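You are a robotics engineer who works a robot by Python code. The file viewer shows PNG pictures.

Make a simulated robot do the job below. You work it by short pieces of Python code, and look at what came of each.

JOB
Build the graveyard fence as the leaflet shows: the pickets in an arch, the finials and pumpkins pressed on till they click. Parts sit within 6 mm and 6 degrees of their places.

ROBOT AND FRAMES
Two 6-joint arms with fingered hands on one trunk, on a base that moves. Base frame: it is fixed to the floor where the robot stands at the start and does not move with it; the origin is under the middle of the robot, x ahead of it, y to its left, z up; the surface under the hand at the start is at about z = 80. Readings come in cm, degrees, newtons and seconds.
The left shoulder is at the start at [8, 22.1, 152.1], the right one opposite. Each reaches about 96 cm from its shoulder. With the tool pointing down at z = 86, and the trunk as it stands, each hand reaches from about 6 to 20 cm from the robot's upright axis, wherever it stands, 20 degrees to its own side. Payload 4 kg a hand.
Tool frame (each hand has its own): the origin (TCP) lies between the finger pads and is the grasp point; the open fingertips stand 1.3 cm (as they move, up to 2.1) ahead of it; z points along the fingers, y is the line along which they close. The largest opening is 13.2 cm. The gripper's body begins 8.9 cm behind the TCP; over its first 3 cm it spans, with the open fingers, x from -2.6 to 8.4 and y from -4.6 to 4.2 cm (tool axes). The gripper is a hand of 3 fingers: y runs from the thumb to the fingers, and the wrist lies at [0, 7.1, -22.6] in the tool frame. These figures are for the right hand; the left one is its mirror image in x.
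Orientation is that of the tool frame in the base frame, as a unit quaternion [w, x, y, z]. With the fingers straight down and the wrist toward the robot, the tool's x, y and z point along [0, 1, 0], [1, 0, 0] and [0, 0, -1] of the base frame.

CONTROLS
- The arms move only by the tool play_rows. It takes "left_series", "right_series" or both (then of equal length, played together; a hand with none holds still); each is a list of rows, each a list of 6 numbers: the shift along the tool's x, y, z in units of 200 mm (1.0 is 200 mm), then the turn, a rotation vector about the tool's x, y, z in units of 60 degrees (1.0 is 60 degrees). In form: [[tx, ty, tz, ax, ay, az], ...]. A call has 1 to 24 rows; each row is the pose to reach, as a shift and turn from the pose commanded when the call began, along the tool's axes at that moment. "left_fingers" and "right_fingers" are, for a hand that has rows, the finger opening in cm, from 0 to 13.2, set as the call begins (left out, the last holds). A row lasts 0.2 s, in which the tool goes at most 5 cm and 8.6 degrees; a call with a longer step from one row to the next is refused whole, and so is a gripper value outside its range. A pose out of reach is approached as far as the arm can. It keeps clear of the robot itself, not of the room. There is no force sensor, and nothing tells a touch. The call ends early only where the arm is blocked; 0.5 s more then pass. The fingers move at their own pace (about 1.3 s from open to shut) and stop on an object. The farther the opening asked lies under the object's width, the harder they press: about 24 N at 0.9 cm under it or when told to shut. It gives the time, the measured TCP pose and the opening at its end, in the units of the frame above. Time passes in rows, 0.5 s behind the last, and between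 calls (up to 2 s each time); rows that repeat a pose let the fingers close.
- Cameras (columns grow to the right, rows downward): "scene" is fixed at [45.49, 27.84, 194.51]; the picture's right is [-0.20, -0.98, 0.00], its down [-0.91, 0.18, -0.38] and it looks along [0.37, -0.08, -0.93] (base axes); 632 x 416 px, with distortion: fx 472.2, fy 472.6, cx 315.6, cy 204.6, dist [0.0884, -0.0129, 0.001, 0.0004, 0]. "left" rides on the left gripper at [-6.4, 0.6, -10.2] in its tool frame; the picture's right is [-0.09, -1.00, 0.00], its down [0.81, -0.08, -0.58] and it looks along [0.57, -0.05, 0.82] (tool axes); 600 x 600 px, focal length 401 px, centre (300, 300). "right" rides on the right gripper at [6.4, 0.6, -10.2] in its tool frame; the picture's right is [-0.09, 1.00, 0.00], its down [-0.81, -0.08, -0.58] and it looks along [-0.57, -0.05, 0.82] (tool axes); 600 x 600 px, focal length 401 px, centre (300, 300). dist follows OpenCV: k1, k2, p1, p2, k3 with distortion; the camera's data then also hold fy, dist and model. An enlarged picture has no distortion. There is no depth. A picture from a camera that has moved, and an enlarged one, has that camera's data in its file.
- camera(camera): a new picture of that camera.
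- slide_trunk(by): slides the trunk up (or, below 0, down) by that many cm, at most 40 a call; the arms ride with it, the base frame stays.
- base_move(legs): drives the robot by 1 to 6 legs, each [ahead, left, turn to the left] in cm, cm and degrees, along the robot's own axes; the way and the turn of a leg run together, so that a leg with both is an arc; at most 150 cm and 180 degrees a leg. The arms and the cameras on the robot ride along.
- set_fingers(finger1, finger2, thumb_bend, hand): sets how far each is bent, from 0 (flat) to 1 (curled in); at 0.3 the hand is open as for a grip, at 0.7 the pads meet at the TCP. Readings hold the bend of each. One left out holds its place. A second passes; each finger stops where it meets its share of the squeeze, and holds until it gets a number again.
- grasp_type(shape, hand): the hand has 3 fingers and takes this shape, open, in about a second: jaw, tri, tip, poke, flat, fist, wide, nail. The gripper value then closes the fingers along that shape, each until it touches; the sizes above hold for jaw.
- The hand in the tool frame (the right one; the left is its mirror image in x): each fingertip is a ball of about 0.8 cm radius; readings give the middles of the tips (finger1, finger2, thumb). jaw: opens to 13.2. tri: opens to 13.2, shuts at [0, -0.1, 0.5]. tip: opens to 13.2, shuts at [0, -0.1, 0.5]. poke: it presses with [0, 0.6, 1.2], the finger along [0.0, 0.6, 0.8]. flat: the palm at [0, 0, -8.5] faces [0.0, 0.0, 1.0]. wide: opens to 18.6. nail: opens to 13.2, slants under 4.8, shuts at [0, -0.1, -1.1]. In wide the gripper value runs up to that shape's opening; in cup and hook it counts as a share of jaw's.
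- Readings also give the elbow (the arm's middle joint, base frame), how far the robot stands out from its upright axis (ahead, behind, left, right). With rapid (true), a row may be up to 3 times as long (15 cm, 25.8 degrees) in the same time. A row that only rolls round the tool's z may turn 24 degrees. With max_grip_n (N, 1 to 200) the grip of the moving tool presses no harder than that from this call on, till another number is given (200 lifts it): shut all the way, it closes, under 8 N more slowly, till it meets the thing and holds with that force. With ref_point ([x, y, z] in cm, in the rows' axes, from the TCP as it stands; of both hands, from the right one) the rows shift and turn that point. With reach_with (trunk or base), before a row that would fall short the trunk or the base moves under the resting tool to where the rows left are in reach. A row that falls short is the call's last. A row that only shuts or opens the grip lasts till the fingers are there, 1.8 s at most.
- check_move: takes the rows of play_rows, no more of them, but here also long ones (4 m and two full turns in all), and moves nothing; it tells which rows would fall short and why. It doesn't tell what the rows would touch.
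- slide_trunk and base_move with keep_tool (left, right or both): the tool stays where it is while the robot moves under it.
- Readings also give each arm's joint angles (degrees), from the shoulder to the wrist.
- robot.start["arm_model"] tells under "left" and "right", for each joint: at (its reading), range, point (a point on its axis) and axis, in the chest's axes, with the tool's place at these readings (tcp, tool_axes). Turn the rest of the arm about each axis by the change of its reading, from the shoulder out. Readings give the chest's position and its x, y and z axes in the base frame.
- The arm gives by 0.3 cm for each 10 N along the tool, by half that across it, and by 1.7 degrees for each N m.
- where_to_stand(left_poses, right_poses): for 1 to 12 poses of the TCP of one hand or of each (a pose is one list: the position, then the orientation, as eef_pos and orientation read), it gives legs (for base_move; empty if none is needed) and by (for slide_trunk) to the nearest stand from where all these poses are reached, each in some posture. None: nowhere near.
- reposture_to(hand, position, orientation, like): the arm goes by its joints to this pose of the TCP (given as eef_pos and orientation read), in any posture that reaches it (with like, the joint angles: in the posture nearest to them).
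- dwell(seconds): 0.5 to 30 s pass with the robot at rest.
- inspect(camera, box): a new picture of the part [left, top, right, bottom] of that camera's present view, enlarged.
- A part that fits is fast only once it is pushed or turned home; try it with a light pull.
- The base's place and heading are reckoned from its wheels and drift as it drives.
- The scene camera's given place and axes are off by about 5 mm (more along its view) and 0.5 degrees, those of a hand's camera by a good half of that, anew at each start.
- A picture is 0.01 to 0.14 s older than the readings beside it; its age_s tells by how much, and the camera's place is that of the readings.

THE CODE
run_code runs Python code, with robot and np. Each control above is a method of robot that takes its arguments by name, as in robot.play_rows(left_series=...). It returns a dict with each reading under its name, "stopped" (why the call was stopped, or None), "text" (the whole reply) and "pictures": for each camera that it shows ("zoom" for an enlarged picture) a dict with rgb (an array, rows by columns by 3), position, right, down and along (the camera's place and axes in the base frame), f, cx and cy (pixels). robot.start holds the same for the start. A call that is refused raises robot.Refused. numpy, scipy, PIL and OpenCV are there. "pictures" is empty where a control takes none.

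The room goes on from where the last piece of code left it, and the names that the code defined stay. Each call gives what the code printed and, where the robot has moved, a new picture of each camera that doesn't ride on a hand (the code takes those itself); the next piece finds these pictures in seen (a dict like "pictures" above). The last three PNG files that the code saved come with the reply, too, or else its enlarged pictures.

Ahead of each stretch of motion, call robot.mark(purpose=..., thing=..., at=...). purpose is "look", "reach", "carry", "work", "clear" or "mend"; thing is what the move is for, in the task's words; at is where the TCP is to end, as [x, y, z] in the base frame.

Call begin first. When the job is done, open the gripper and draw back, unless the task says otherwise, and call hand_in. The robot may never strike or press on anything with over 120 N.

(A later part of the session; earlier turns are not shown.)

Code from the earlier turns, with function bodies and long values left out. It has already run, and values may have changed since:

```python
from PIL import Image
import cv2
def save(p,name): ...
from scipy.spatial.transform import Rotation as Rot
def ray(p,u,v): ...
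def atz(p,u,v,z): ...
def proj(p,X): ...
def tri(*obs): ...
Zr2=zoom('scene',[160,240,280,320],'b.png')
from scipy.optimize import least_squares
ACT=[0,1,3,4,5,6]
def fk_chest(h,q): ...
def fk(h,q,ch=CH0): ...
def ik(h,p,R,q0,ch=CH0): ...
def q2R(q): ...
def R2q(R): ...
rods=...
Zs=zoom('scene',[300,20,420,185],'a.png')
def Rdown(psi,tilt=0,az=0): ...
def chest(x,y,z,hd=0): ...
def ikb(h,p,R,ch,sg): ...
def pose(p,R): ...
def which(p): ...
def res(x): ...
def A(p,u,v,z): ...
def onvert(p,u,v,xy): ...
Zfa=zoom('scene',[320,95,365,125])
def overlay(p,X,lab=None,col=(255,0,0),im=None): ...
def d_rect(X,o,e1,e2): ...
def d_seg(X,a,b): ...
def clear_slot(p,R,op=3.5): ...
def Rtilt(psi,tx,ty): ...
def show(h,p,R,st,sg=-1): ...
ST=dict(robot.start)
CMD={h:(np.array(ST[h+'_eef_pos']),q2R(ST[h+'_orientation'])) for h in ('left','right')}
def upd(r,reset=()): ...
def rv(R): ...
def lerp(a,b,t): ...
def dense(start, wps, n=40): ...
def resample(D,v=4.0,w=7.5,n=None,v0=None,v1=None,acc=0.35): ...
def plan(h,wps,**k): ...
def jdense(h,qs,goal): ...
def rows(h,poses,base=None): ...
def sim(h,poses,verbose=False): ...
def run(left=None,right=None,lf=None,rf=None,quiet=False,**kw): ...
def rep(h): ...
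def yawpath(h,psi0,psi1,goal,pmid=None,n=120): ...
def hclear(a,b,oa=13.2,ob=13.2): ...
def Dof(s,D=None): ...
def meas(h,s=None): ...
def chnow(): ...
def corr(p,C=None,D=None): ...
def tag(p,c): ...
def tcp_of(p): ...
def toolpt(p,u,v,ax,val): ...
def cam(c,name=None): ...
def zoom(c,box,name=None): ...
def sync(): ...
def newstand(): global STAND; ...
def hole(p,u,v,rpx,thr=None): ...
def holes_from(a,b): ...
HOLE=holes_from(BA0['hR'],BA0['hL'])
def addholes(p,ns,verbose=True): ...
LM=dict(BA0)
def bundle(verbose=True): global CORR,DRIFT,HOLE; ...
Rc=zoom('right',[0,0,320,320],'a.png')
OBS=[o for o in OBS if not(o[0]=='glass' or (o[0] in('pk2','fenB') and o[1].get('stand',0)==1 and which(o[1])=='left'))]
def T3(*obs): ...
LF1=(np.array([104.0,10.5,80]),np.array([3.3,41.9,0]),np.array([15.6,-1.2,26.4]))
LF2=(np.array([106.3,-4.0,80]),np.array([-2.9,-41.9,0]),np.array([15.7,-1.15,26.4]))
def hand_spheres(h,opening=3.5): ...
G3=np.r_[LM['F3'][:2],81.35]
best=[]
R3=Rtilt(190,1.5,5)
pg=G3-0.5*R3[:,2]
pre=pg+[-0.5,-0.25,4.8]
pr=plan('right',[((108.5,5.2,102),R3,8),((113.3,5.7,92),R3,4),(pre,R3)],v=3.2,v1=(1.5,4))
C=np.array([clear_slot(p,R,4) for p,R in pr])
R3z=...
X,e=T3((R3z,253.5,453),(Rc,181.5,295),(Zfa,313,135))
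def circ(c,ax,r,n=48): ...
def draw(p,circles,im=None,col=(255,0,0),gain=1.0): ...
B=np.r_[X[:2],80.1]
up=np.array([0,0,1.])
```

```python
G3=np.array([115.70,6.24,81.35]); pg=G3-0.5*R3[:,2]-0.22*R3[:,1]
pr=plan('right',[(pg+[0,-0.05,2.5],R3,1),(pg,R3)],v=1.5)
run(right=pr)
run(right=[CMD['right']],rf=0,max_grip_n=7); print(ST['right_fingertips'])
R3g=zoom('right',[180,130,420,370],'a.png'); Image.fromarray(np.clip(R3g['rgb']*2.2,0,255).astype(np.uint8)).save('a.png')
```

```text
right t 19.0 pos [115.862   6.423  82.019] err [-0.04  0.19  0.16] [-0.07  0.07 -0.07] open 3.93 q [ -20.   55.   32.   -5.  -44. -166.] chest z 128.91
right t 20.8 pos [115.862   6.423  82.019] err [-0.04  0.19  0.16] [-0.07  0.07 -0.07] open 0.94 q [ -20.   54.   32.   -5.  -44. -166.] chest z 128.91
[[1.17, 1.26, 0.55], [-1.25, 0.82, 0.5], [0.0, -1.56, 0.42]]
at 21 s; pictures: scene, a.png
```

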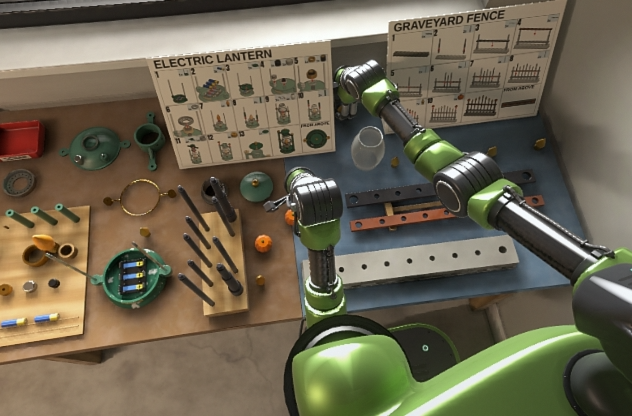

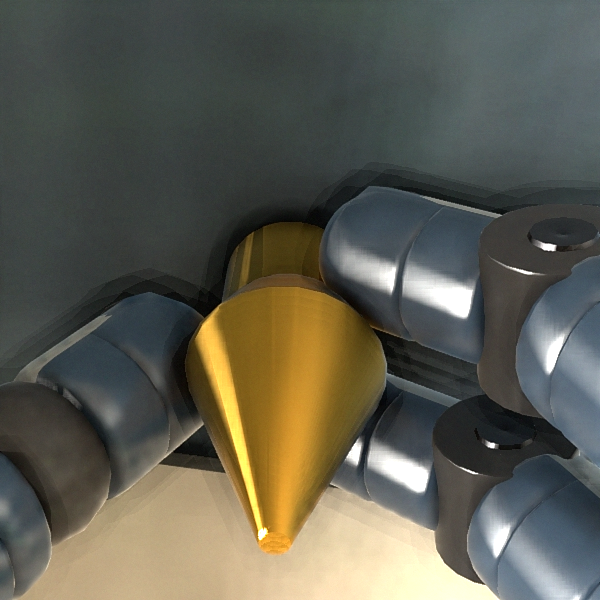

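```python
Zs2=zoom('scene',[300,20,420,185]); Image.fromarray(np.vstack([Zs['rgb'],Zs2['rgb']])).save('a.png')
print(clear_slot(*meas('right'),1.0))
```

```text
[1.372 2.185 6.396 3.302]
at 21 s; pictures: a.png
```

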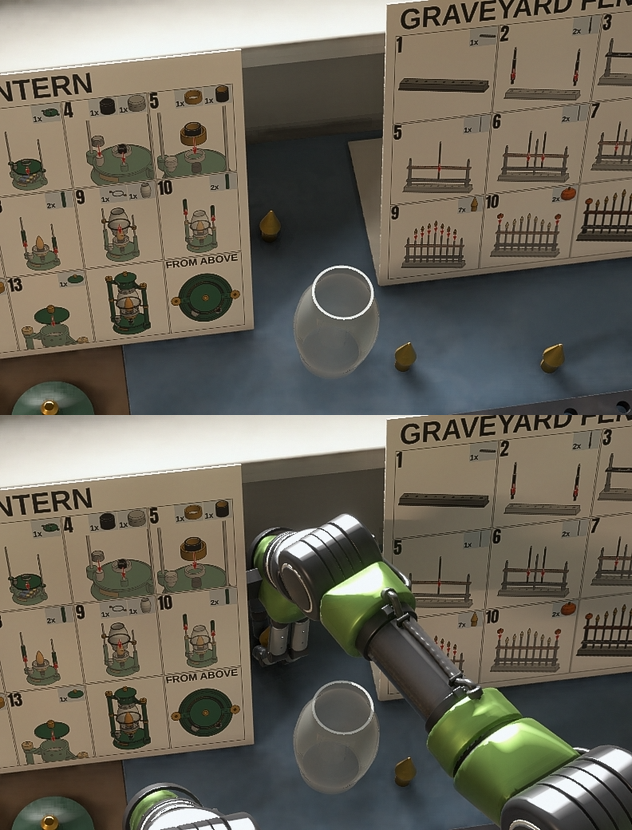

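```python
robot.mark(purpose='carry',thing='far finial, held ready until the pickets stand',at=[50,-28,90])
p0=meas('right')[0]; sync()
pr=plan('right',[((115.8,6.1,85),R3,1.5),((113.3,5.6,92),R3,4),((107,5.0,103),R3,6),((82,-20,102),Rtilt(165,4,0))],v=4,v0=(1.2,2))
C=np.array([clear_slot(p,R,1.2) for p,R in pr]); print(C.min(0).round(1)); e,_=sim('right',pr)
if C.min()>0.85 and e<0.1:
    run(right=pr,rf=0,max_grip_n=14); sync(); print(ST['right_fingertips'])
    R3h=zoom('right',[180,130,420,370],'a.png')
```

```text
[1.  1.3 5.3 2.1]
right 18 rows; maxerr 0.32 min [ -22.   13.   31.  -14. -115. -171.] max [  -4.   55.  146.   -4.  -44. -166.] maxstep 10.0
at 21 s; pictures: none, as the robot has not moved
```

```python
pr=plan('right',[((115.8,6.1,85),R3,1.5),((113.3,5.6,92),R3,4),((107,5.0,103),R3,6),((89,-17,101),Rtilt(168,4,0))],v=4,v0=(1.2,2))
C=np.array([clear_slot(p,R,1.2) for p,R in pr]); print(C.min(0).round(1)); e,_=sim('right',pr)
if C.min()>0.85 and e<0.1:
    run(right=pr,rf=0,max_grip_n=14); sync(); print(ST['right_fingertips'])
    R3h=zoom('right',[180,130,420,370],'a.png')
```

```text
[1.  1.3 5.4 2.1]
right 16 rows; maxerr 0.0 min [ -22.   19.   31.  -13. -109. -170.] max [  -7.   55.  133.   -4.  -44. -166.] maxstep 10.0
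right t 24.8 pos [ 89.114 -17.165 100.699] err [ 0.11 -0.16 -0.3 ] [ 0.29 -0.19  0.17] open 0.66 q [  -7.   18.  134.  -13. -108. -170.] chest z 128.98
[[1.17, 1.26, 0.55], [-1.22, 0.42, 0.5], [-0.02, -1.17, 0.26]]
at 25 s; pictures: scene, a.png
```

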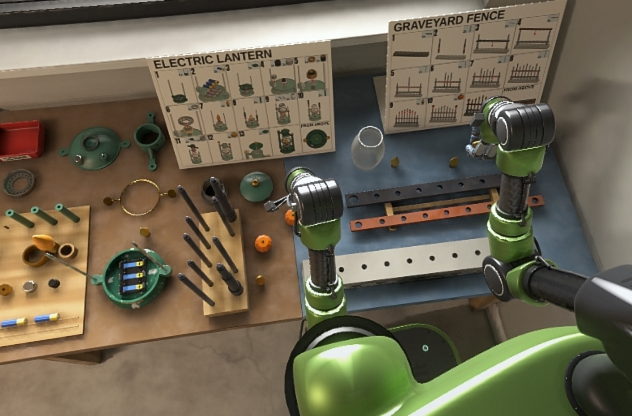

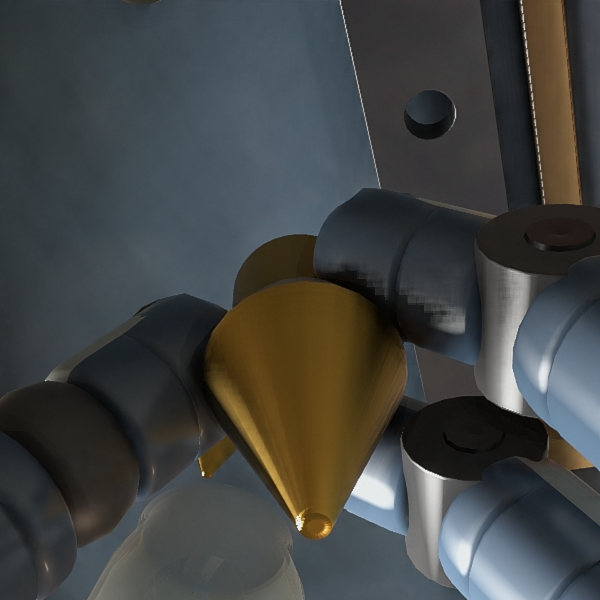

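```python
robot.mark(purpose='reach',thing='first post in the rack',at=[71.4,41.4,103.5])
r=upd(robot.base_move(legs=[[-18,-2,0]])); print(r['stopped'],r['robot x, y, heading'])
newstand()
r=upd(robot.slide_trunk(by=6)); sync(); rep('left'); rep('right')
L3=cam('left','l.png'); R3_=cam('right','r.png')
```

```text
None [19.68, -0.52, 0.1]
left t 28.3 pos [ 65.267  20.603 102.099] err [0. 0. 0.] [0. 0. 0.] open 4.03 q [  -5.    6.  140.  -12. -105. -170.] chest z 135.04
right t 28.3 pos [ 70.728 -19.457 106.679] err [0. 0. 0.] [0. 0. 0.] open 0.67 q [  -7.   18.  134.  -13. -108. -170.] chest z 135.04
at 28 s; pictures: scene, l.png, r.png
```

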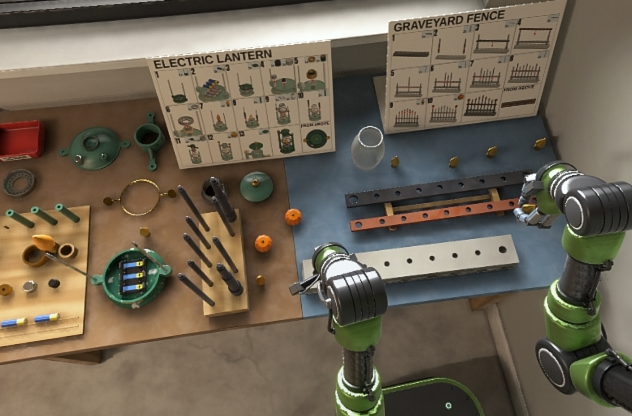

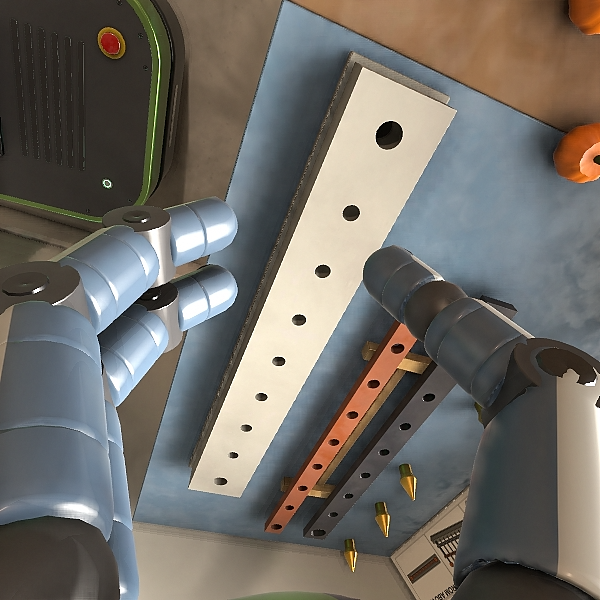

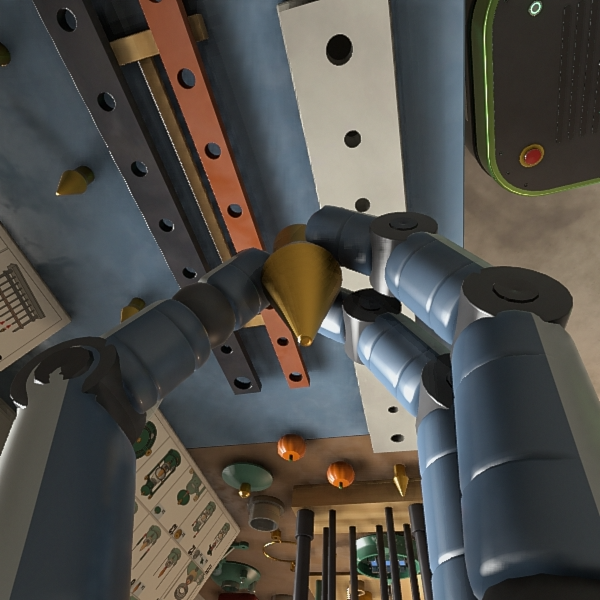

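```python
def zoomat(c,X,half,name=None,ref=None):
    ref=ref or cam(c); u=proj(corr(ref),X); H,W=ref['rgb'].shape[:2]
    hx=half*(W/H); x0=np.clip(u[0]-hx,0,W-2*hx); y0=np.clip(u[1]-half,0,H-2*half)
    return zoom(c,[x0,y0,x0+2*hx,y0+2*half],name)
def hole2(p,n,X=None,rad=None):
    pc=corr(p); X=HOLE[n] if X is None else X; u=proj(pc,X); rad=rad or (0.9 if n in('hR','hL') else .66)
    r=rad*pc['f']/((X-pc['position'])@pc['along'])
    g=cv2.cvtColor(p['rgb'],cv2.COLOR_RGB2GRAY); g=cv2.GaussianBlur(g,(0,0),1.0)
    m=(g<0.72*np.percentile(g[max(0,int(u[1]-2*r)):int(u[1]+2*r),max(0,int(u[0]-2*r)):int(u[0]+2*r)],75)).astype(np.uint8)
    N,lab,stt,cen=cv2.connectedComponentsWithStats(m)
    c=[(np.linalg.norm(cen[i]-u),i) for i in range(1,N) if 0.25*np.pi*r*r<stt[i,4]<2*np.pi*r*r]
    i=min(c)[1]; uu,vv,a1,a2=hole(p,*cen[i],r); return uu,vv,u,np.array([a1,a2])/r*rad
def addholes(p,ns):
    for n in ns:
        uu,vv,u,ax=hole2(p,n); OBS.append((n,p,uu,vv)); print(n,p['cam'],np.round([uu-u[0],vv-u[1]],1),ax.round(2),(A(p,uu,vv,HOLE[n][2])-HOLE[n]).round(2))
p=zoom('left',[290,90,460,260]); addholes(p,['hL','h7'])
p=zoom('left',[220,240,370,390]); addholes(p,['h6','h5','h4'])
p=zoom('left',[180,375,310,505]); addholes(p,['h3','h2','h1','hR']); 
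p=zoom('right',[260,0,440,180]); addholes(p,['hR','h1'])
p=zoom('right',[340,380,440,480]); addholes(p,['h7','hL'])
p=zoom('scene',[375,225,530,290]); addholes(p,['hR','h1','h2','h3','h4'])
Rr=zoom('right',[270,420,450,600],'a.png')
bundle(); sync()
```

```text
hL left [0.5 5.4] [1.76 2.02] [ 0.05 -0.09  0.  ]
h7 left [-0.4  4.4] [1.2  1.34] [ 0.03 -0.1   0.  ]
h6 left [-1.1  3.9] [1.12 1.31] [ 0.01 -0.1   0.  ]
h5 left [-1.7  3.3] [1.03 1.31] [-0.01 -0.1   0.  ]
h4 left [-2.5  2.8] [0.95 1.31] [-0.03 -0.11  0.  ]
h3 left [-3.2  3. ] [0.88 1.3 ] [-0.05 -0.12  0.  ]
h2 left [-3.9  2.8] [0.82 1.31] [-0.07 -0.13  0.  ]
h1 left [-4.7  2.7] [0.77 1.31] [-0.09 -0.15  0.  ]
hR left [-5.3  2.6] [1.01 1.85] [-0.12 -0.16  0.  ]
hR right [  2.7 -11.7] [1.84 2.18] [-0.1  -0.18  0.  ]
h1 right [ 1.7 -9.4] [1.28 1.39] [-0.08 -0.19  0.  ]
h7 right [ -1.6 -10.9] [0.83 1.32] [-0.03 -0.36  0.  ]
hL right [ -2.1 -10.7] [1.09 1.87] [-0.02 -0.4   0.  ]
hR scene [ 0.1 -0.1] [1.67 1.93] [ 0.   -0.01  0.  ]
h1 scene [-0.1 -0.1] [1.2  1.35] [0.01 0.   0.  ]
h2 scene [ 0. -0.] [1.21 1.36] [ 0. -0.  0.]
h3 scene [-0.1 -0. ] [1.22 1.33] [0.   0.01 0.  ]
h4 scene [-0.1  0. ] [1.23 1.33] [0. 0. 0.]
cost 19.3 n 112
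{'scene': array([ 0.023,  0.124, -0.389, -0.276, -0.081,  0.098]), 'left': array([-0.098,  0.152, -0.203, -0.156, -0.002,  0.246]), 'right': array([ 0.245,  0.024,  0.125, -0.266, -0.132,  0.216])}
{0: array([0., 0., 0., 0.]), 1: array([0.033, 0.46 , 0.008, 0.096]), 2: array([0.056, 0.592, 0.014, 0.266])}
pose noise max [0.008 0.019 0.023 0.057 0.024 0.058]
bad []
{'hR': array([ 68.45, -22.41,  84.09]), 'h1': array([ 68.88, -16.42,  84.09]), 'h4': array([70.07,  0.03, 84.09]), 'h7': array([71.25, 16.48, 84.09]), 'hL': array([71.68, 22.46, 84.09])}
at 28 s; pictures: a.png
```

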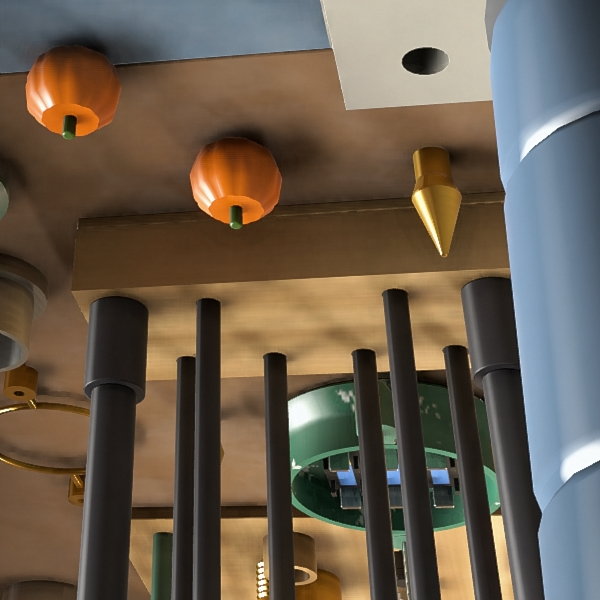

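```python
ROD={}
for k,(b,t) in rods.items():
    B=A(*b,LM['rFR'][2]); ROD[k]=onvert(*t,B); ROD[k][:2]=(ROD[k][:2]+B[:2])/2
print({k:v.round(2) for k,v in ROD.items()}, LM['rFR'],LM['tcorner'])
WORLD={k:(np.r_[v[:2],81],v.copy(),1.0 if k[0]=='P' else 0.6) for k,v in ROD.items()}
for k in ('P1','P2'): WORLD[k+'c']=(np.r_[ROD[k][:2],84],np.r_[ROD[k][:2],87.5],1.4)
WORLD['F1']=(np.r_[LM['F1tip'][:2],81],np.r_[LM['F1tip'][:2],84],1.1)
WORLD['glass']=(np.array([100.5,2.8,84]),np.array([100.5,2.8,89]),4.3)
def wclear(h,p,R,op,skip=(),pp=None,held=None):
    S=hand_spheres(h,op); X=p+S[:,:3]@R.T; r=S[:,3]
    if pp is not None:
        t=np.linspace(0,1,12)[:,None]; X=np.vstack([X,pp[3]+(pp[5]-pp[3])*t,pp[1]+(pp[3]-pp[1])*t]); r=np.r_[r,np.linspace(5,3.8,12),np.full(12,5.5)]
    if held is not None:
        t=np.linspace(0,1,30)[:,None]; X=np.vstack([X,p+(np.array(held[0])+(np.array(held[1])-np.array(held[0]))*t)@R.T]); r=np.r_[r,np.full(30,held[2])]
    o=[((d_seg(X,a,b)-r).min()-rr,k) for k,(a,b,rr) in WORLD.items() if k not in skip and k[:-1] not in skip]
    o+=[((d_rect(X,*LF1)-r).min(),'LF1'),((d_rect(X,*LF2)-r).min(),'LF2'),((X[:,1]+41.3+0.08*X[:,0]-r).min(),'wall')]
    return min(o)
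def pathclear(h,poses,op,skip=(),held=None):
    e,PP=sim(h,poses); c=min(wclear(h,p,R,op,skip,pp,held)+(i,) for i,((p,R),pp) in enumerate(zip(poses,PP))); print('  clearance',round(c[0],2),c[1:]); return e,c[0]
for k in ('P1','P2'):
    for psi in (-100,-110,-120,-130,-140):
        out=[]
        for z in (103.2,111):
            p=np.r_[ROD[k][:2],z]; q,e=ikb('left',p,Rdown(psi),chnow(),-1); c=wclear('left',p,Rdown(psi),3.2,(k,)); out+=[q[ACT].round(0),round(e,1),round(c[0],1),c[1]]
        print(k,psi,*out)
```

```text
{'L5': array([ 87.82,  46.61, 109.58]), 'L4': array([ 83.27,  46.87, 104.37]), 'L3': array([ 78.66,  47.09, 107.01]), 'L2': array([ 74.04,  47.35, 104.54]), 'L1': array([ 69.42,  47.59, 112.08]), 'P2': array([ 89.9 ,  40.47, 106.32]), 'R4': array([ 85.23,  40.78, 106.86]), 'R2': array([ 76.04,  41.24, 109.42]), 'P1': array([ 71.46,  41.49, 106.22])} [91.707 38.403 83.93 ] [ 57.726 -43.819  80.144]
P1 -100 [  16.   25.  114.  -39. -113. -140.] 0.0 1.0 L2 [  15.   31.  118.  -43. -115. -147.] 2.3 1.9 L1
P1 -110 [  17.   24.  116.  -33. -109. -147.] 0.0 0.8 L2 [  16.   31.  119.  -36. -115. -153.] 1.3 2.5 L1
P1 -120 [  18.   22.  118.  -27. -106. -154.] 0.0 0.8 L2 [  18.   31.  120.  -29. -115. -159.] 0.5 2.8 R2
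P1 -130 [  20.   22.  119.  -20. -104. -161.] 0.0 1.1 L2 [  20.   31.  121.  -21. -115. -165.] 0.0 2.4 R2
P1 -140 [  21.   21.  120.  -12. -102. -168.] 0.0 1.4 R2 [  21.   31.  122.  -13. -114. -171.] 0.0 2.0 R2
P2 -100 [  11.   48.   70.  -38.  -99. -123.] 0.0 1.4 L5 [  11.   54.   72.  -39. -106. -129.] 0.0 3.0 L5
P2 -110 [  11.   46.   74.  -34.  -95. -132.] 0.0 2.0 R4 [  11.   53.   76.  -34. -102. -137.] 0.0 3.4 L5
P2 -120 [  12.   45.   77.  -29.  -92. -140.] 0.0 1.6 R4 [  12.   51.   79.  -29.  -99. -145.] 0.0 3.3 R4
P2 -130 [  13.   43.   79.  -23.  -89. -149.] 0.0 1.0 R4 [  13.   50.   81.  -23.  -97. -153.] 0.0 3.0 R4
P2 -140 [  14.   43.   81.  -17.  -87. -158.] 0.0 0.3 R4 [  14.   49.   83.  -17.  -95. -161.] 0.0 2.8 R4
at 28 s; pictures: none, as the robot has not moved
```

```python
Rp=Rdown(-135); pre=np.r_[ROD['P1'][:2],108.3]-0.3*Rp[:,1]
pl=plan('left',[((66.5,33,108.8),Rdown(-142),5),(pre,Rp)],v=3.5,v1=(1.2,2))
e,c=pathclear('left',pl,3.4)
if e<0.1 and c>0.6:
    run(left=pl,lf=3.4); sync()
    Lp=cam('left','l.png'); Lpz=zoom('left',[190,60,430,300],'a.png')
```

```text
left 10 rows; maxerr 0.43 min [  -3.    8.  121.  -18. -115. -170.] max [  20.   28.  139.  -12. -107. -167.] maxstep 5.0
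  clearance 0.05 ('P1', 6)
at 28 s; pictures: none, as the robot has not moved
```

```python
for k,v in ROD.items():
    r_=0.8 if k[0]=='P' else 0.6; WORLD[k]=(np.r_[v[:2],81],v-[0,0,r_*.7],r_)
pre[2]=108.4
pl=plan('left',[((70,33,108.6),Rdown(-146),5),(pre,Rp)],v=3.5,v1=(1.2,2))
e,c=pathclear('left',pl,3.4)
if e<0.1 and c>0.6:
    run(left=pl,lf=3.4); sync()
    Lp=cam('left','l.png'); Lpz=zoom('left',[190,60,430,300],'a.png')
```

```text
left 10 rows; maxerr 0.0 min [  -3.    8.  121.  -17. -114. -170.] max [  20.   28.  139.  -12. -106. -167.] maxstep 4.0
  clearance 0.53 ('R2', 6)
at 28 s; pictures: none, as the robot has not moved
```

```python
pl=plan('left',[((68.8,35,108.6),Rdown(-140),5),(pre,Rp)],v=3.5,v1=(1.2,2))
e,c=pathclear('left',pl,3.4)
if e<0.1 and c>0.6:
    run(left=pl,lf=3.4); sync()
    Lp=cam('left','l.png'); Lpz=zoom('left',[190,60,430,300],'a.png')
```

```text
left 10 rows; maxerr 0.0 min [  -3.    8.  121.  -18. -114. -170.] max [  20.   28.  139.  -12. -106. -167.] maxstep 4.0
  clearance 0.93 ('P1', 6)
left t 30.8 pos [ 71.695  41.796 108.534] err [0.02 0.1  0.13] [ 0.    0.   -0.27] open 3.48 q [  21.   28.  122.  -16. -111. -167.] chest z 135.1
at 31 s; pictures: scene, l.png, a.png
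```

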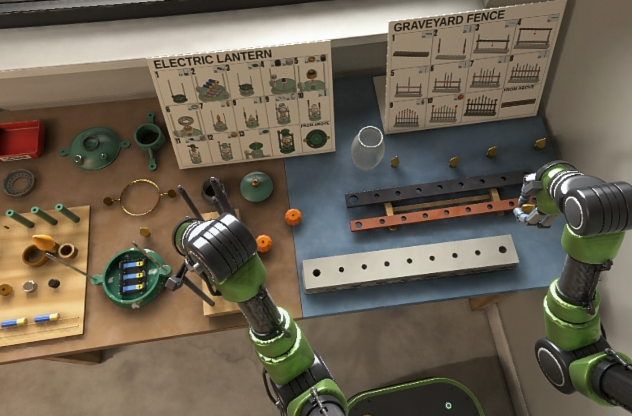

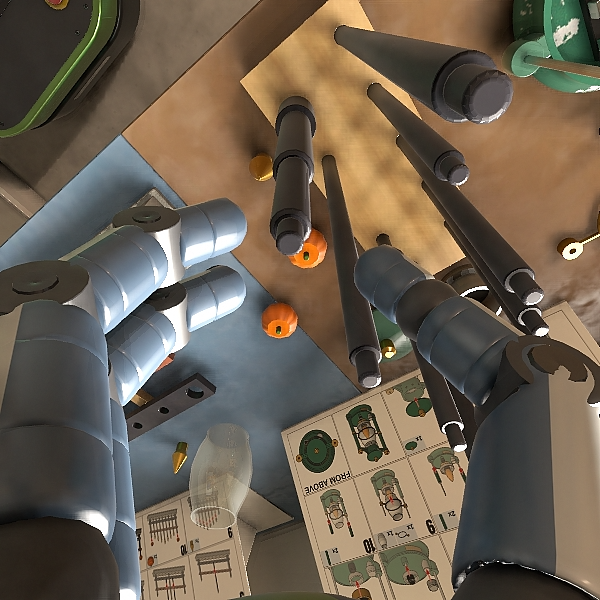

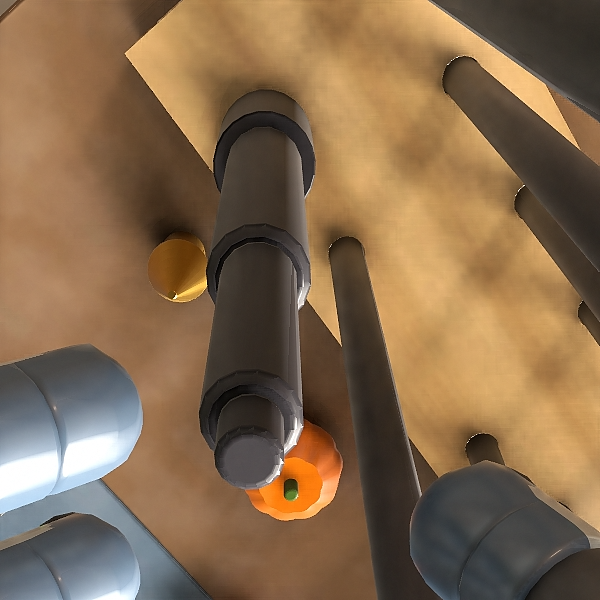

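```python
Lq=zoom('left',[400,20,580,200],'b.png'); Lq2=zoom('left',[330,260,570,470],'c.png')
X,e=T3((Lpz,248.5,459.5),(Zr2,311,135)); print('P1',X,e)
P1=X; xy=X[:2]
Image.fromarray(draw(Lpz,[(np.r_[xy,X[2]],up,.45),(np.r_[xy,X[2]-1.1],up,.7),(np.r_[xy,98.4],up,1.0),(np.r_[xy,88.3],up,1.4),(np.r_[xy,83.95],up,1.4)],gain=1.6)).save('a.png')
```

```text
P1 [ 71.515  41.48  106.257] [0.05, 0.05]
at 31 s; pictures: b.png, c.png, a.png
```

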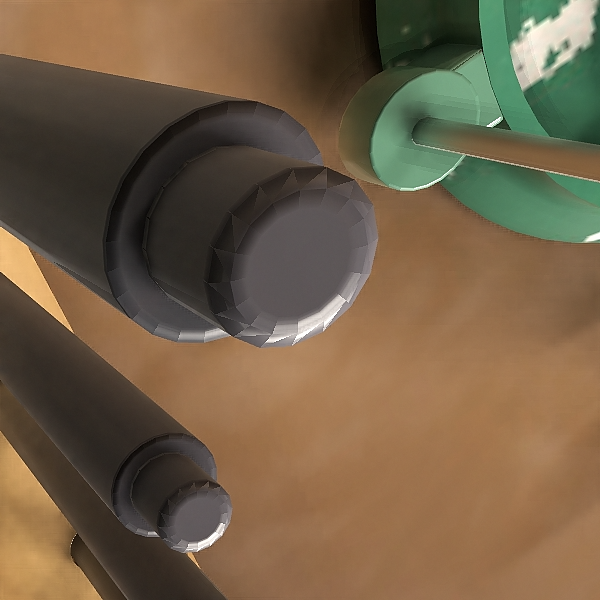

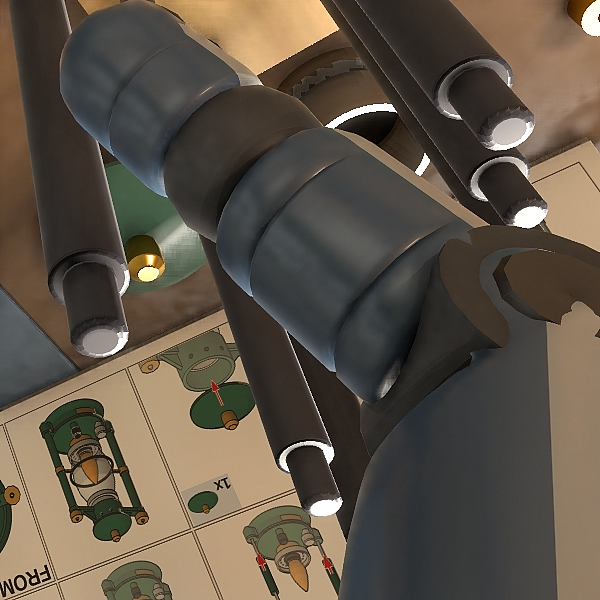

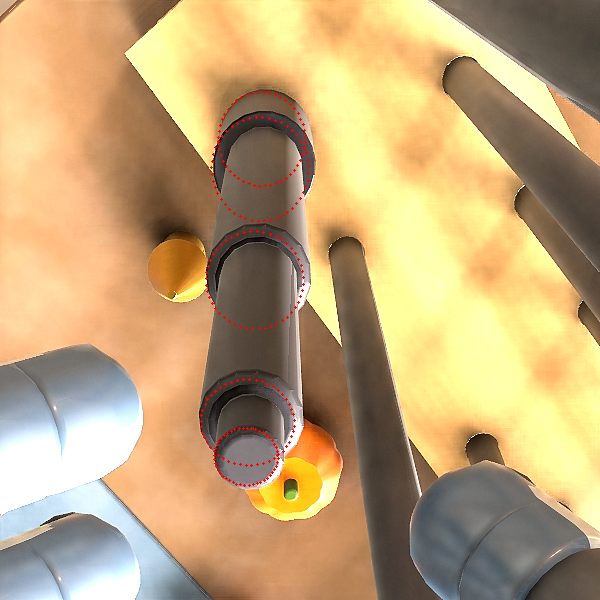

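```python
for k,(p,u,v) in dict(L1=(Lq,308,263),L2=(Lq,197,517),R2=(Lq2,100,342),L3=(Lq2,511,132),L4=(Lq2,529,216),R4=(Lq2,324,508)).items():
    X,e=T3((p,u,v),rods[k][1]); print(k,X,e,(X-ROD[k]).round(2))
    if max(e)<0.15: ROD[k]=X
ROD['P1']=P1
pg=np.r_[P1[:2],103.3]-0.27*Rp[:,1]
pl=plan('left',[(pg,Rp)],v=1.8); e,c=pathclear('left',pl,3.4,('P1',))
run(left=pl)
```

```text
L1 [ 69.228  47.403 112.843] [0.02, 0.02] [-0.2  -0.19  0.76]
L2 [ 74.12   47.368 104.418] [0.04, 0.04] [ 0.08  0.02 -0.12]
R2 [ 76.092  41.24  109.41 ] [0.04, 0.04] [ 0.05 -0.   -0.01]
L3 [ 78.721  47.098 106.967] [0.05, 0.05] [ 0.06  0.   -0.04]
L4 [ 83.239  46.847 104.521] [0.05, 0.05] [-0.03 -0.02  0.15]
R4 [ 85.205  40.769 106.989] [0.04, 0.04] [-0.03 -0.01  0.13]
left 5 rows; maxerr 0.0 min [  21.   22.  119.  -16. -110. -167.] max [  21.   27.  121.  -16. -103. -164.] maxstep 2.0
  clearance 1.31 ('L2', 4)
left t 32.4 pos [ 71.735  41.647 103.274] err [ 0.03 -0.02 -0.03] [-0.24 -0.27  0.34] open 3.48 q [  21.   21.  120.  -16. -103. -164.] chest z 135.1
at 32 s; pictures: scene
```

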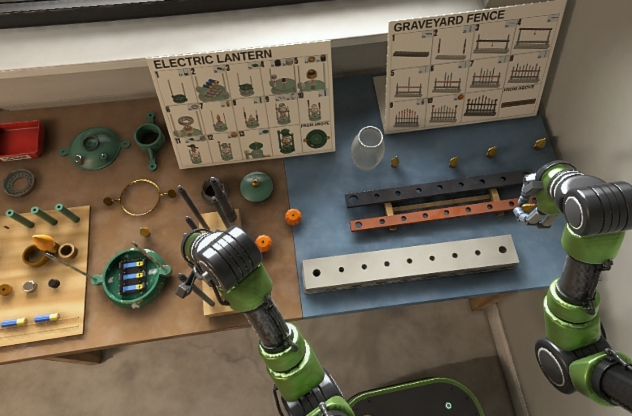

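```python
ROD['L1']=A(Lq,308,263,112.0); print(ROD['L1'])
run(left=[CMD['left']],lf=0,max_grip_n=12); print(ST['left_fingertips'],ST['right_fingertips'])
Lg=zoom('left',[170,80,450,440],'a.png')
```

```text
[ 69.564  47.627 112.   ]
left t 34.3 pos [ 71.735  41.637 103.264] err [ 0.03 -0.03 -0.04] [-0.3  -0.12  0.34] open 0.9 q [  21.   21.  120.  -16. -103. -164.] chest z 135.1
[[-1.18, 0.9, 0.37], [1.21, 0.97, 0.52], [0.02, -1.23, 0.25]] [[1.17, 1.26, 0.55], [-1.23, 0.38, 0.51], [-0.02, -1.17, 0.26]]
at 34 s; pictures: scene, a.png
```

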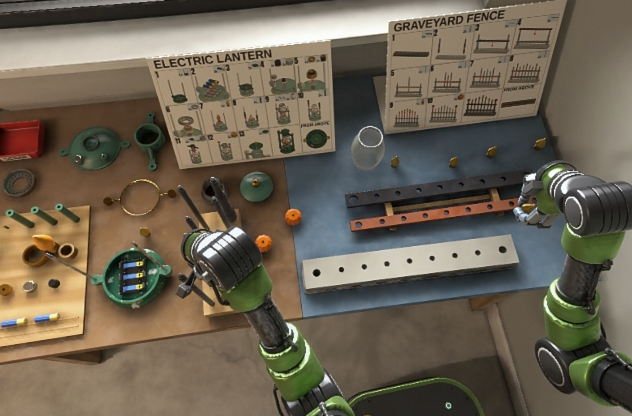

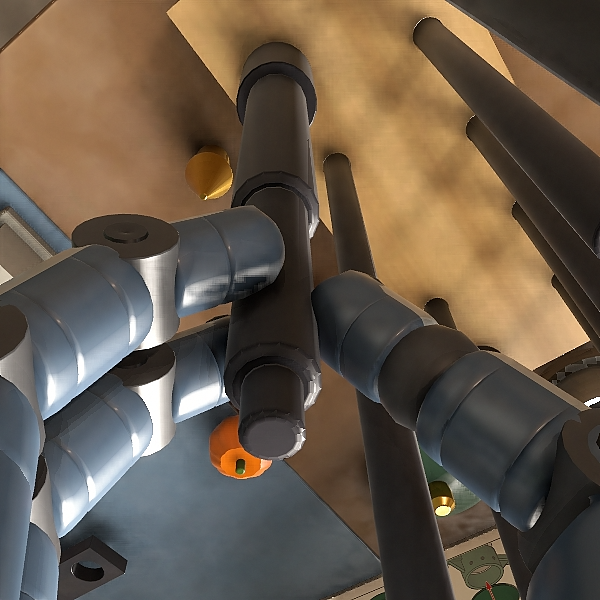

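```python
sync()
def hold(h,top,length):
    T,R=meas(h); return dict(top=R.T@(np.array(top)-T),ax=R.T@np.array([0,0,-1.]),L=length)
def align(ax,R):
    # smallest change of R that turns the held axis (tool frame) straight down
    a=R@ax; v=np.cross(a,[0,0,-1.]); s=np.linalg.norm(v)
    return (Rot.from_rotvec(v/s*np.arcsin(s)).as_matrix() if s>1e-9 else np.eye(3))@R
def place(H,psi,xy,ztop):
    R=align(H['ax'],Rdown(psi)); return np.r_[xy[:2],ztop]-R@H['top'],R
H=hold('left',P1,22.3+3.5); print(H,toolpt(Lg,270,437,2,H['top'][2]))
g=place(H,-165,HOLE['hL'],106.4+5.0)
p0,R0=CMD['left']
pl=plan('left',[(p0+[0,0,5.6],R0,1.0),((70.0,35,108.9),Rdown(-145),4),g],v=3.5,v0=(1.5,3),v1=(1.2,1))
del WORLD['P1'],WORLD['P1c']
e,c=pathclear('left',pl,1.2,held=(H['top'],H['top']+H['ax']*24.5,1.0))
if e<0.15 and c>0.5:
    robot.mark(purpose='carry',thing='first post to the left end hole of the base',at=[float(x) for x in g[0]-[0,0,5]])
    run(left=pl,lf=0,max_grip_n=12); print(ST['left_fingertips'])
    Lh=zoom('left',[190,40,430,280],'a.png'); Lh2=zoom('left',[170,80,450,440],'b.png'); Rh=zoomat('right',HOLE['hL']+[0,0,3],50,'c.png')
```

```text
{'top': array([-0.031,  0.273, -2.993]), 'ax': array([-0.005, -0.002,  1.   ]), 'L': 25.8} [ 0.002  0.147 -2.993]
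left 12 rows; maxerr 0.0 min [  -2.   22.  119.  -17. -114. -171.] max [  21.   28.  129.  -11. -104. -164.] maxstep 4.0
  clearance 1.39 ('R2', 4)
left t 37.3 pos [ 71.865  22.397 108.274] err [-0.09 -0.09 -0.13] [ 0.16 -0.06 -0.03] open 0.77 q [  -2.   23.  130.  -12. -114. -172.] chest z 135.1
[[-1.2, 0.95, 0.49], [1.23, 1.05, 0.54], [0.01, -1.17, 0.38]]
at 37 s; pictures: scene, a.png, b.png, c.png
```

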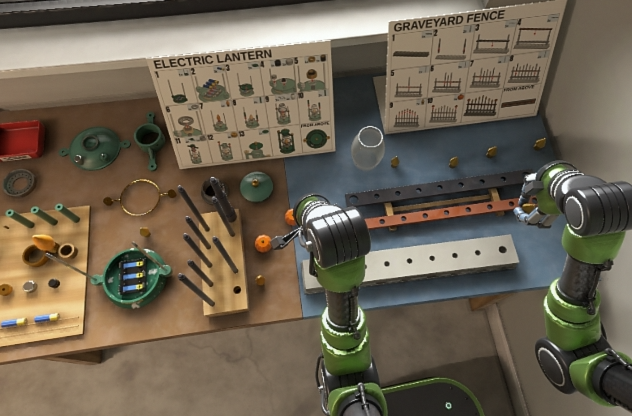

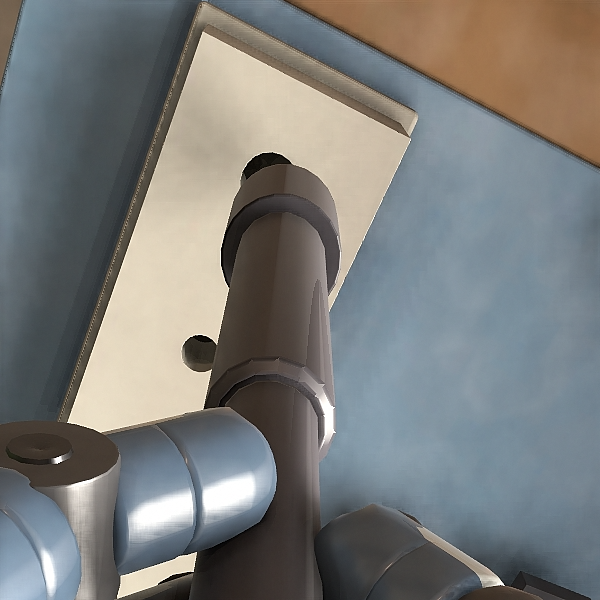

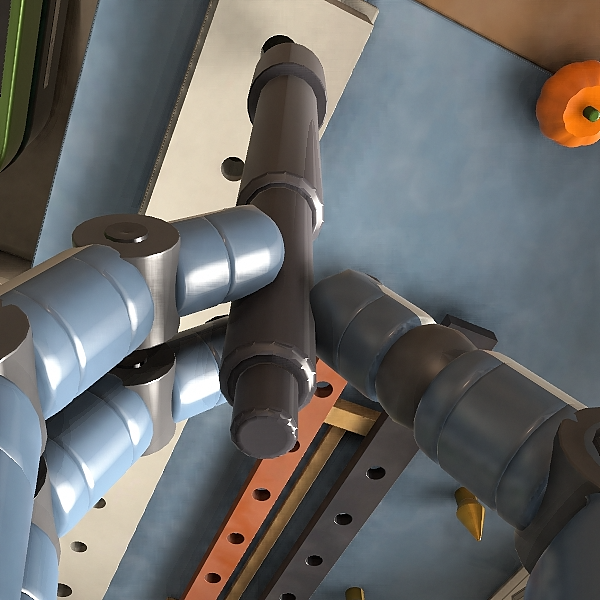

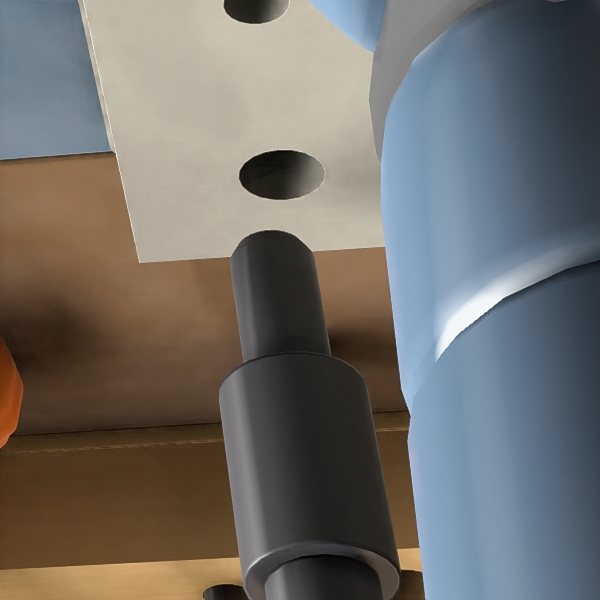

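```python
from scipy.ndimage import map_coordinates as mc, gaussian_filter1d
def projN(pc,X):
    Y=(np.atleast_2d(X)-pc['position'])@np.c_[pc['right'],pc['down'],pc['along']]
    return np.c_[pc['cx']+pc['f']*Y[:,0]/Y[:,2],pc['cy']+pc['f']*Y[:,1]/Y[:,2]]
def frame(o,top,ax):
    w=o-top; e1=w-ax*(w@ax); D=np.linalg.norm(e1); e1=e1/D; return e1,np.cross(ax,e1),D,w@ax
# features: ('side',r,h0,h1,n) ; ('rim',r,h,a0,a1,n): angle 0 faces the camera ; h runs down from the top
def featpts(o,top,ax,F):
    e1,e2,D,hc=frame(o,top,ax); X=[];Tn=[];Nn=[]
    for f in F:
        if f[0]=='side':
            _,r,h0,h1,n=f; a=np.arccos(min(r/D,1))
            for s in (1,-1):
                nv=np.cos(a)*e1+s*np.sin(a)*e2
                for h in np.linspace(h0,h1,n): X.append(top+ax*h+r*nv);Tn.append(ax);Nn.append(nv)
        elif f[0]=='cone':
            _,r0,h0,r1,h1,n=f; k=(r1-r0)/(h1-h0); a=np.arccos(np.clip((r0+k*(hc-h0))/D,-1,1))
            for s in (1,-1):
                nv=np.cos(a)*e1+s*np.sin(a)*e2
                for t in np.linspace(.1,.9,n): X.append(top+ax*(h0+t*(h1-h0))+(r0+t*(r1-r0))*nv);Tn.append(ax+k*nv);Nn.append(nv)
        else:
            _,r,h,a0,a1,n=f
            for a in np.radians(np.linspace(a0,a1,n)):
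                nv=np.cos(a)*e1+np.sin(a)*e2; X.append(top+ax*h+r*nv);Tn.append(np.cross(ax,nv));Nn.append(nv)
    return np.array(X),np.array(Tn),np.array(Nn)
def occl(o,X,hands):
    m=np.zeros(len(X),bool); d=X-o; L=np.linalg.norm(d,axis=1); d=d/L[:,None]
    for C,r in hands:
        w=C-o; t=w@d.T; dist=np.sqrt(np.maximum((w*w).sum(1)[:,None]-t*t,0))
        m|=((dist<r[:,None]+0.05)&(t>1.5)&(t<L[None]+0.3)).any(0)
    return m
def handocc(own=None):
    out=[]
    for h in ('left','right'):
        T,R=meas(h); S=hand_spheres(h,max(ST[h+'_opening'],0.3)); 
        S=np.vstack([S[:27],(S[:26]+S[1:27])[[i for i in range(26) if i%9!=8]]/2]+([] if h==own else [S[27:]]))
        out.append((T+S[:,:3]@R.T,S[:,3]))
    return out
def edges(p,pc,X,Tn,Nn,k,pol=0,minc=1.0):
    u=projN(pc,X); t=projN(pc,X+0.01*Tn)-u; t/=np.linalg.norm(t,axis=1)[:,None]+1e-9
    n=np.c_[t[:,1],-t[:,0]]; s=np.sign(((projN(pc,X+0.01*Nn)-u)*n).sum(1)); n*=s[:,None]
    if 'g' not in p: p['g']=np.sqrt(p['rgb'].astype(np.float32)/255)*255
    Hh,W=p['rgb'].shape[:2]; ss=np.arange(-k-3,k+3.01,0.5); prof=0
    for dt in (-2,0,2):
        q=u[:,None]+n[:,None]*ss[None,:,None]+t[:,None]*dt
        prof=prof+np.stack([mc(p['g'][:,:,c],[q[...,1],q[...,0]],order=1,mode='nearest') for c in range(3)],-1)/3
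    G=gaussian_filter1d(prof,1.6,axis=1,order=1)*2
    g=np.linalg.norm(G,axis=2)/np.sqrt(3) if pol==0 else np.maximum(pol*G.mean(2),0)
    g=g*np.exp(-0.25*(ss/k)**2); g[:,:6]=0; g[:,-6:]=0; i=g.argmax(1); ii=np.arange(len(i)); i=np.clip(i,1,len(ss)-2)
    a,b,c=g[ii,i-1],g[ii,i],g[ii,i+1]; off=ss[i]+0.25*(a-c)/np.minimum(a-2*b+c,-1e-6)
    E=u+n*np.clip(off,-k,k)[:,None]; ok=(b>minc)&(a>0)&(c>0)&(E[:,0]>3)&(E[:,0]<W-4)&(E[:,1]>3)&(E[:,1]<Hh-4)
    return E,n,ok
def fitrev(views,top,ax,sig=(1,1,1,5),ks=(25,14,7,4),names=None,pol=0,extra=None,gain=1.5,verbose=True):
    # views: [(picture, features)], sig: prior sigma of top x,y,z (cm) and tilt (deg)
    top0=np.array(top,float); ax0=np.array(ax,float)/np.linalg.norm(ax); x=np.zeros(5)
    b1=np.cross(ax0,[0,1.,0]); b1/=np.linalg.norm(b1); b2=np.cross(ax0,b1)
    def un(x):
        a=ax0+np.radians(x[3])*b1+np.radians(x[4])*b2; return top0+x[:3],a/np.linalg.norm(a)
    PC=[corr(p) for p,F in views]; OC=[handocc(which(p)) for p,F in views]
    for k in ks:
        M=[]
        for (p,F),pc,oc in zip(views,PC,OC):
            X,Tn,Nn=featpts(pc['position'],*un(x),F); E,n,ok=edges(p,pc,X,Tn,Nn,k,pol); ok&=~occl(pc['position'],X,oc); M.append((E,n,ok))
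        def f(x,raw=False):
            r=[(((projN(pc,featpts(pc['position'],*un(x),F)[0])-E)*n).sum(1))[ok] for (p,F),pc,(E,n,ok) in zip(views,PC,M)]
            if raw: return r
            r=np.concatenate(r); c=max(k/5,1.0); r=np.sign(r)*c*np.sqrt(np.log1p((r/c)**2))/1.5
            return np.r_[r,x/[sig[0],sig[1],sig[2],sig[3],sig[3]],extra(*un(x)) if extra else []]
        x=least_squares(f,x,x_scale=[.1,.1,.1,.3,.3],diff_step=None).x
    r=f(x,True)
    if verbose: print('fit',[(len(a),round(float(np.median(np.abs(a))),2)) for a in r if len(a)],'shift',x.round(2))
    ims=[]
    for (p,F),pc,(E,n,ok) in zip(views,PC,M):
        im=np.clip(p['rgb']*gain,0,255).astype(np.uint8); U=projN(pc,featpts(pc['position'],*un(x),F)[0])
        for a,e,o in zip(U,E,ok):
            if np.abs(a).max()<2000: cv2.circle(im,(int(round(a[0])),int(round(a[1]))),1,(255,0,0) if o else (0,0,255),-1)
        ims.append(im)
    return (*un(x),ims)
def sheet(ims,name):
    Hh=max(i.shape[0] for i in ims); Image.fromarray(np.hstack([np.pad(i,((0,Hh-i.shape[0]),(0,0),(0,0))) for i in ims])).save(name)
dn=np.array([0,0,-1.])
POSTL=[('rim',.49,0.12,110,250,14),('side',.75,1.4,7.4,10),('side',1.05,8.3,17.5,14),('side',1.5,18.2,22.2,8),('rim',1.5,22.3,-65,65,14)]
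POSTR=[('side',.85,22.8,25,8),('side',1.5,18.2,22.1,10),('rim',1.5,22.3,-70,-45,3),('rim',1.5,22.3,45,70,3)]
T,R=meas('left')
top,ax,ims=fitrev([(Lh2,POSTL),(Lh,POSTL[1:]),(Rh,POSTR)],T+R@H['top'],R@H['ax']); print(top,ax,R.T@(top-T),R.T@ax); sheet(ims,'a.png')
for h in (22.3,25.3): print(h,top+ax*h-HOLE['hL'])
```

```text
fit [(82, 0.61), (63, 0.95), (24, 2.94)] shift [-0.19  0.04  0.36  1.5   0.1 ]
[ 71.406  22.404 111.63 ] [ 0.027  0.001 -1.   ] [-0.116  0.443 -3.356] [ 0.003 -0.027  1.   ]
22.3 [ 0.332 -0.037  5.253]
25.3 [ 0.414 -0.034  2.254]
at 37 s; pictures: a.png
```

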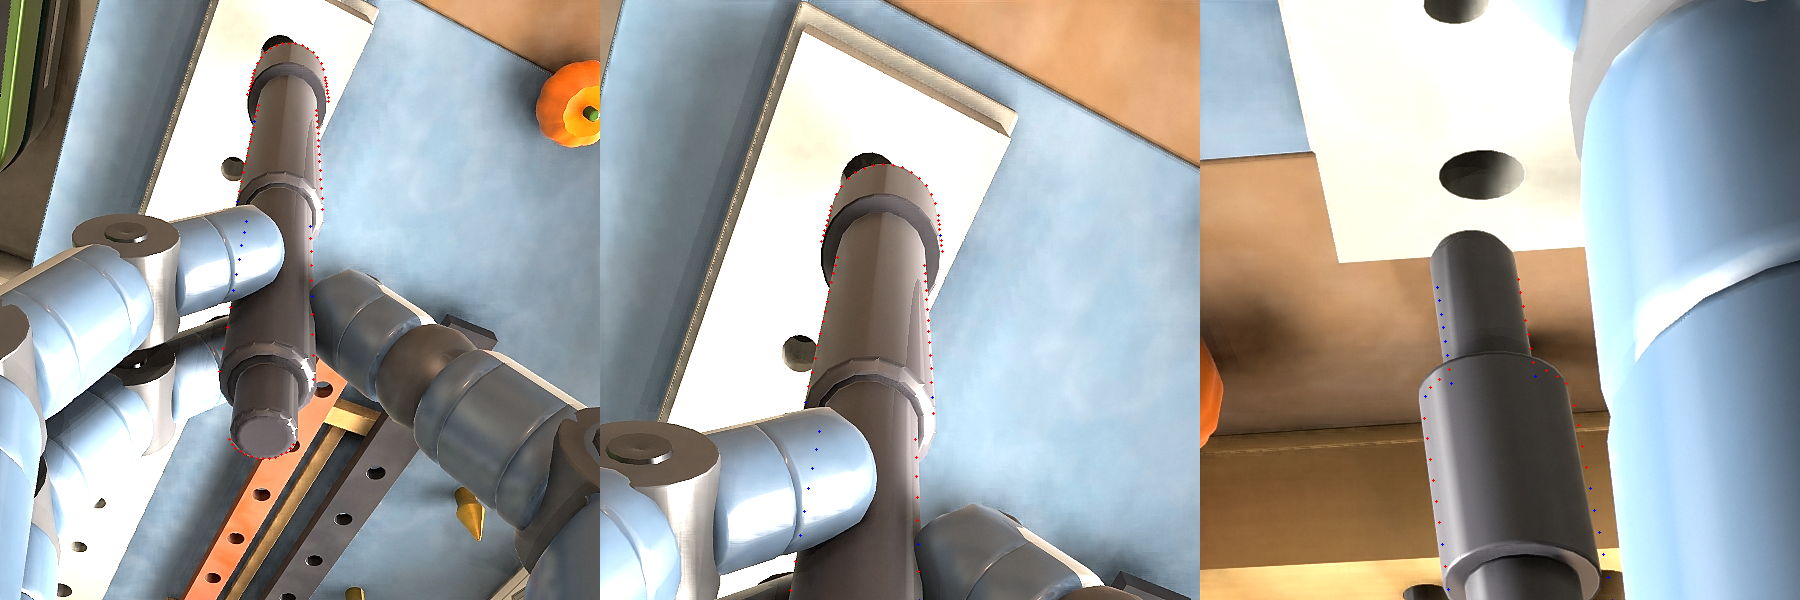

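```python
def fithole(p,X,r,a0=0,a1=345,n=24,ks=(14,7,4),pol=1):
    pc=corr(p); x=np.zeros(3); F=[('rim',r,0,a0,a1,n)]; oc=handocc(which(p))
    for k in ks:
        P_,Tn,Nn=featpts(pc['position'],X+[x[0],x[1],0],dn,F); E,nn,ok=edges(p,pc,P_,Tn,Nn,k,pol); ok&=~occl(pc['position'],P_,oc)
        def f(x):
            rr=((projN(pc,featpts(pc['position'],X+[x[0],x[1],0],dn,[('rim',r+x[2],0,a0,a1,n)])[0])-E)*nn).sum(1)[ok]; c=max(k/5,1)
            return np.r_[np.sign(rr)*c*np.sqrt(np.log1p((rr/c)**2)),x[2]/(0.02 if a1-a0>300 else 0.003),x[:2]]
        x=least_squares(f,x,x_scale=.1).x
    return x,int(ok.sum()),round(float(np.median(np.abs(f(x)[:-3]))),2)
print('R hL',fithole(Rh,HOLE['hL'],.92))
print('L h7',fithole(Lh,HOLE['h7'],.655),fithole(Lh,HOLE['h7'],.655,-120,20) ,fithole(Lh,HOLE['h7'],.655,-20,120))
print('L hL',fithole(Lh,HOLE['hL'],.92,-60,60))
for n in ('h2','h3','h4'): print(n,fithole(Lh2,HOLE[n],.655))
# radii of the post from the rack picture
pc=corr(Lpz)
for f in [('side',.5,.3,1.0,5),('side',.75,1.4,7.4,10),('side',1.05,8.3,17.5,14),('side',1.5,18.2,22.2,8),('rim',1.5,22.3,-65,65,14),('rim',.49,0.12,110,250,14)]:
    X,Tn,Nn=featpts(pc['position'],P1,dn,[f]); E,n,ok=edges(Lpz,pc,X,Tn,Nn,10); off=((E-projN(pc,X))*n).sum(1)*((X-pc['position'])@pc['along'])/pc['f']; print(f,np.where(ok,off,np.nan).round(2))
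```

```text
R hL (array([-0.008, -0.081, -0.004]), 24, 0.07)
L h7 (array([-0.073, -0.134, -0.005]), 23, 0.19) (array([-0.06 , -0.131, -0.   ]), 24, 0.11) (array([-0.196, -0.126, -0.   ]), 24, 0.66)
L hL (array([-0.057, -0.141,  0.   ]), 24, 0.06)
numpy/_core/fromnumeric.py:3860: RuntimeWarning: Mean of empty slice.
  return _methods._mean(a, axis=axis, dtype=dtype,
numpy/_core/_methods.py:144: RuntimeWarning: invalid value encountered in scalar divide
  ret = ret.dtype.type(ret / rcount)
h2 (array([0., 0., 0.]), 0, nan)
h3 (array([0., 0., 0.]), 0, nan)
h4 (array([0., 0., 0.]), 0, nan)
('side', 0.5, 0.3, 1.0, 5) [ 0.04  0.08  0.04  0.04  0.04 -0.07 -0.04 -0.04  0.07 -0.05]
('side', 0.75, 1.4, 7.4, 10) [ 0.08  0.09  0.09  0.1   0.1   0.1   0.1   0.04  0.12  0.1  -0.01 -0.01 -0.01 -0.01 -0.01 -0.02 -0.02  0.01  0.16 -0.02]
('side', 1.05, 8.3, 17.5, 14) [ 0.11  0.08  0.01 -0.08  0.13  0.13  0.13  0.13  0.14  0.13  0.14  0.14  0.14  0.14 -0.03 -0.06 -0.14 -0.07 -0.08 -0.05 -0.04 -0.03 -0.04 -0.05
 -0.05 -0.05  0.27 -0.06]
('side', 1.5, 18.2, 22.2, 8) [  nan  0.1   0.08  0.07  0.04  0.01 -0.04 -0.07 -0.12 -0.12 -0.12 -0.14 -0.17 -0.21 -0.24 -0.3 ]
('rim', 1.5, 22.3, -65, 65, 14) [-0.11 -0.11 -0.1  -0.09 -0.07 -0.05 -0.02 -0.    0.02  0.05  0.07  0.09  0.11 -0.24]
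('rim', 0.49, 0.12, 110, 250, 14) [ 0.08  0.09 -0.    0.    0.    0.09  0.09  0.08  0.06  0.04  0.04  0.02  0.   -0.02]
at 37 s; pictures: none, as the robot has not moved
```

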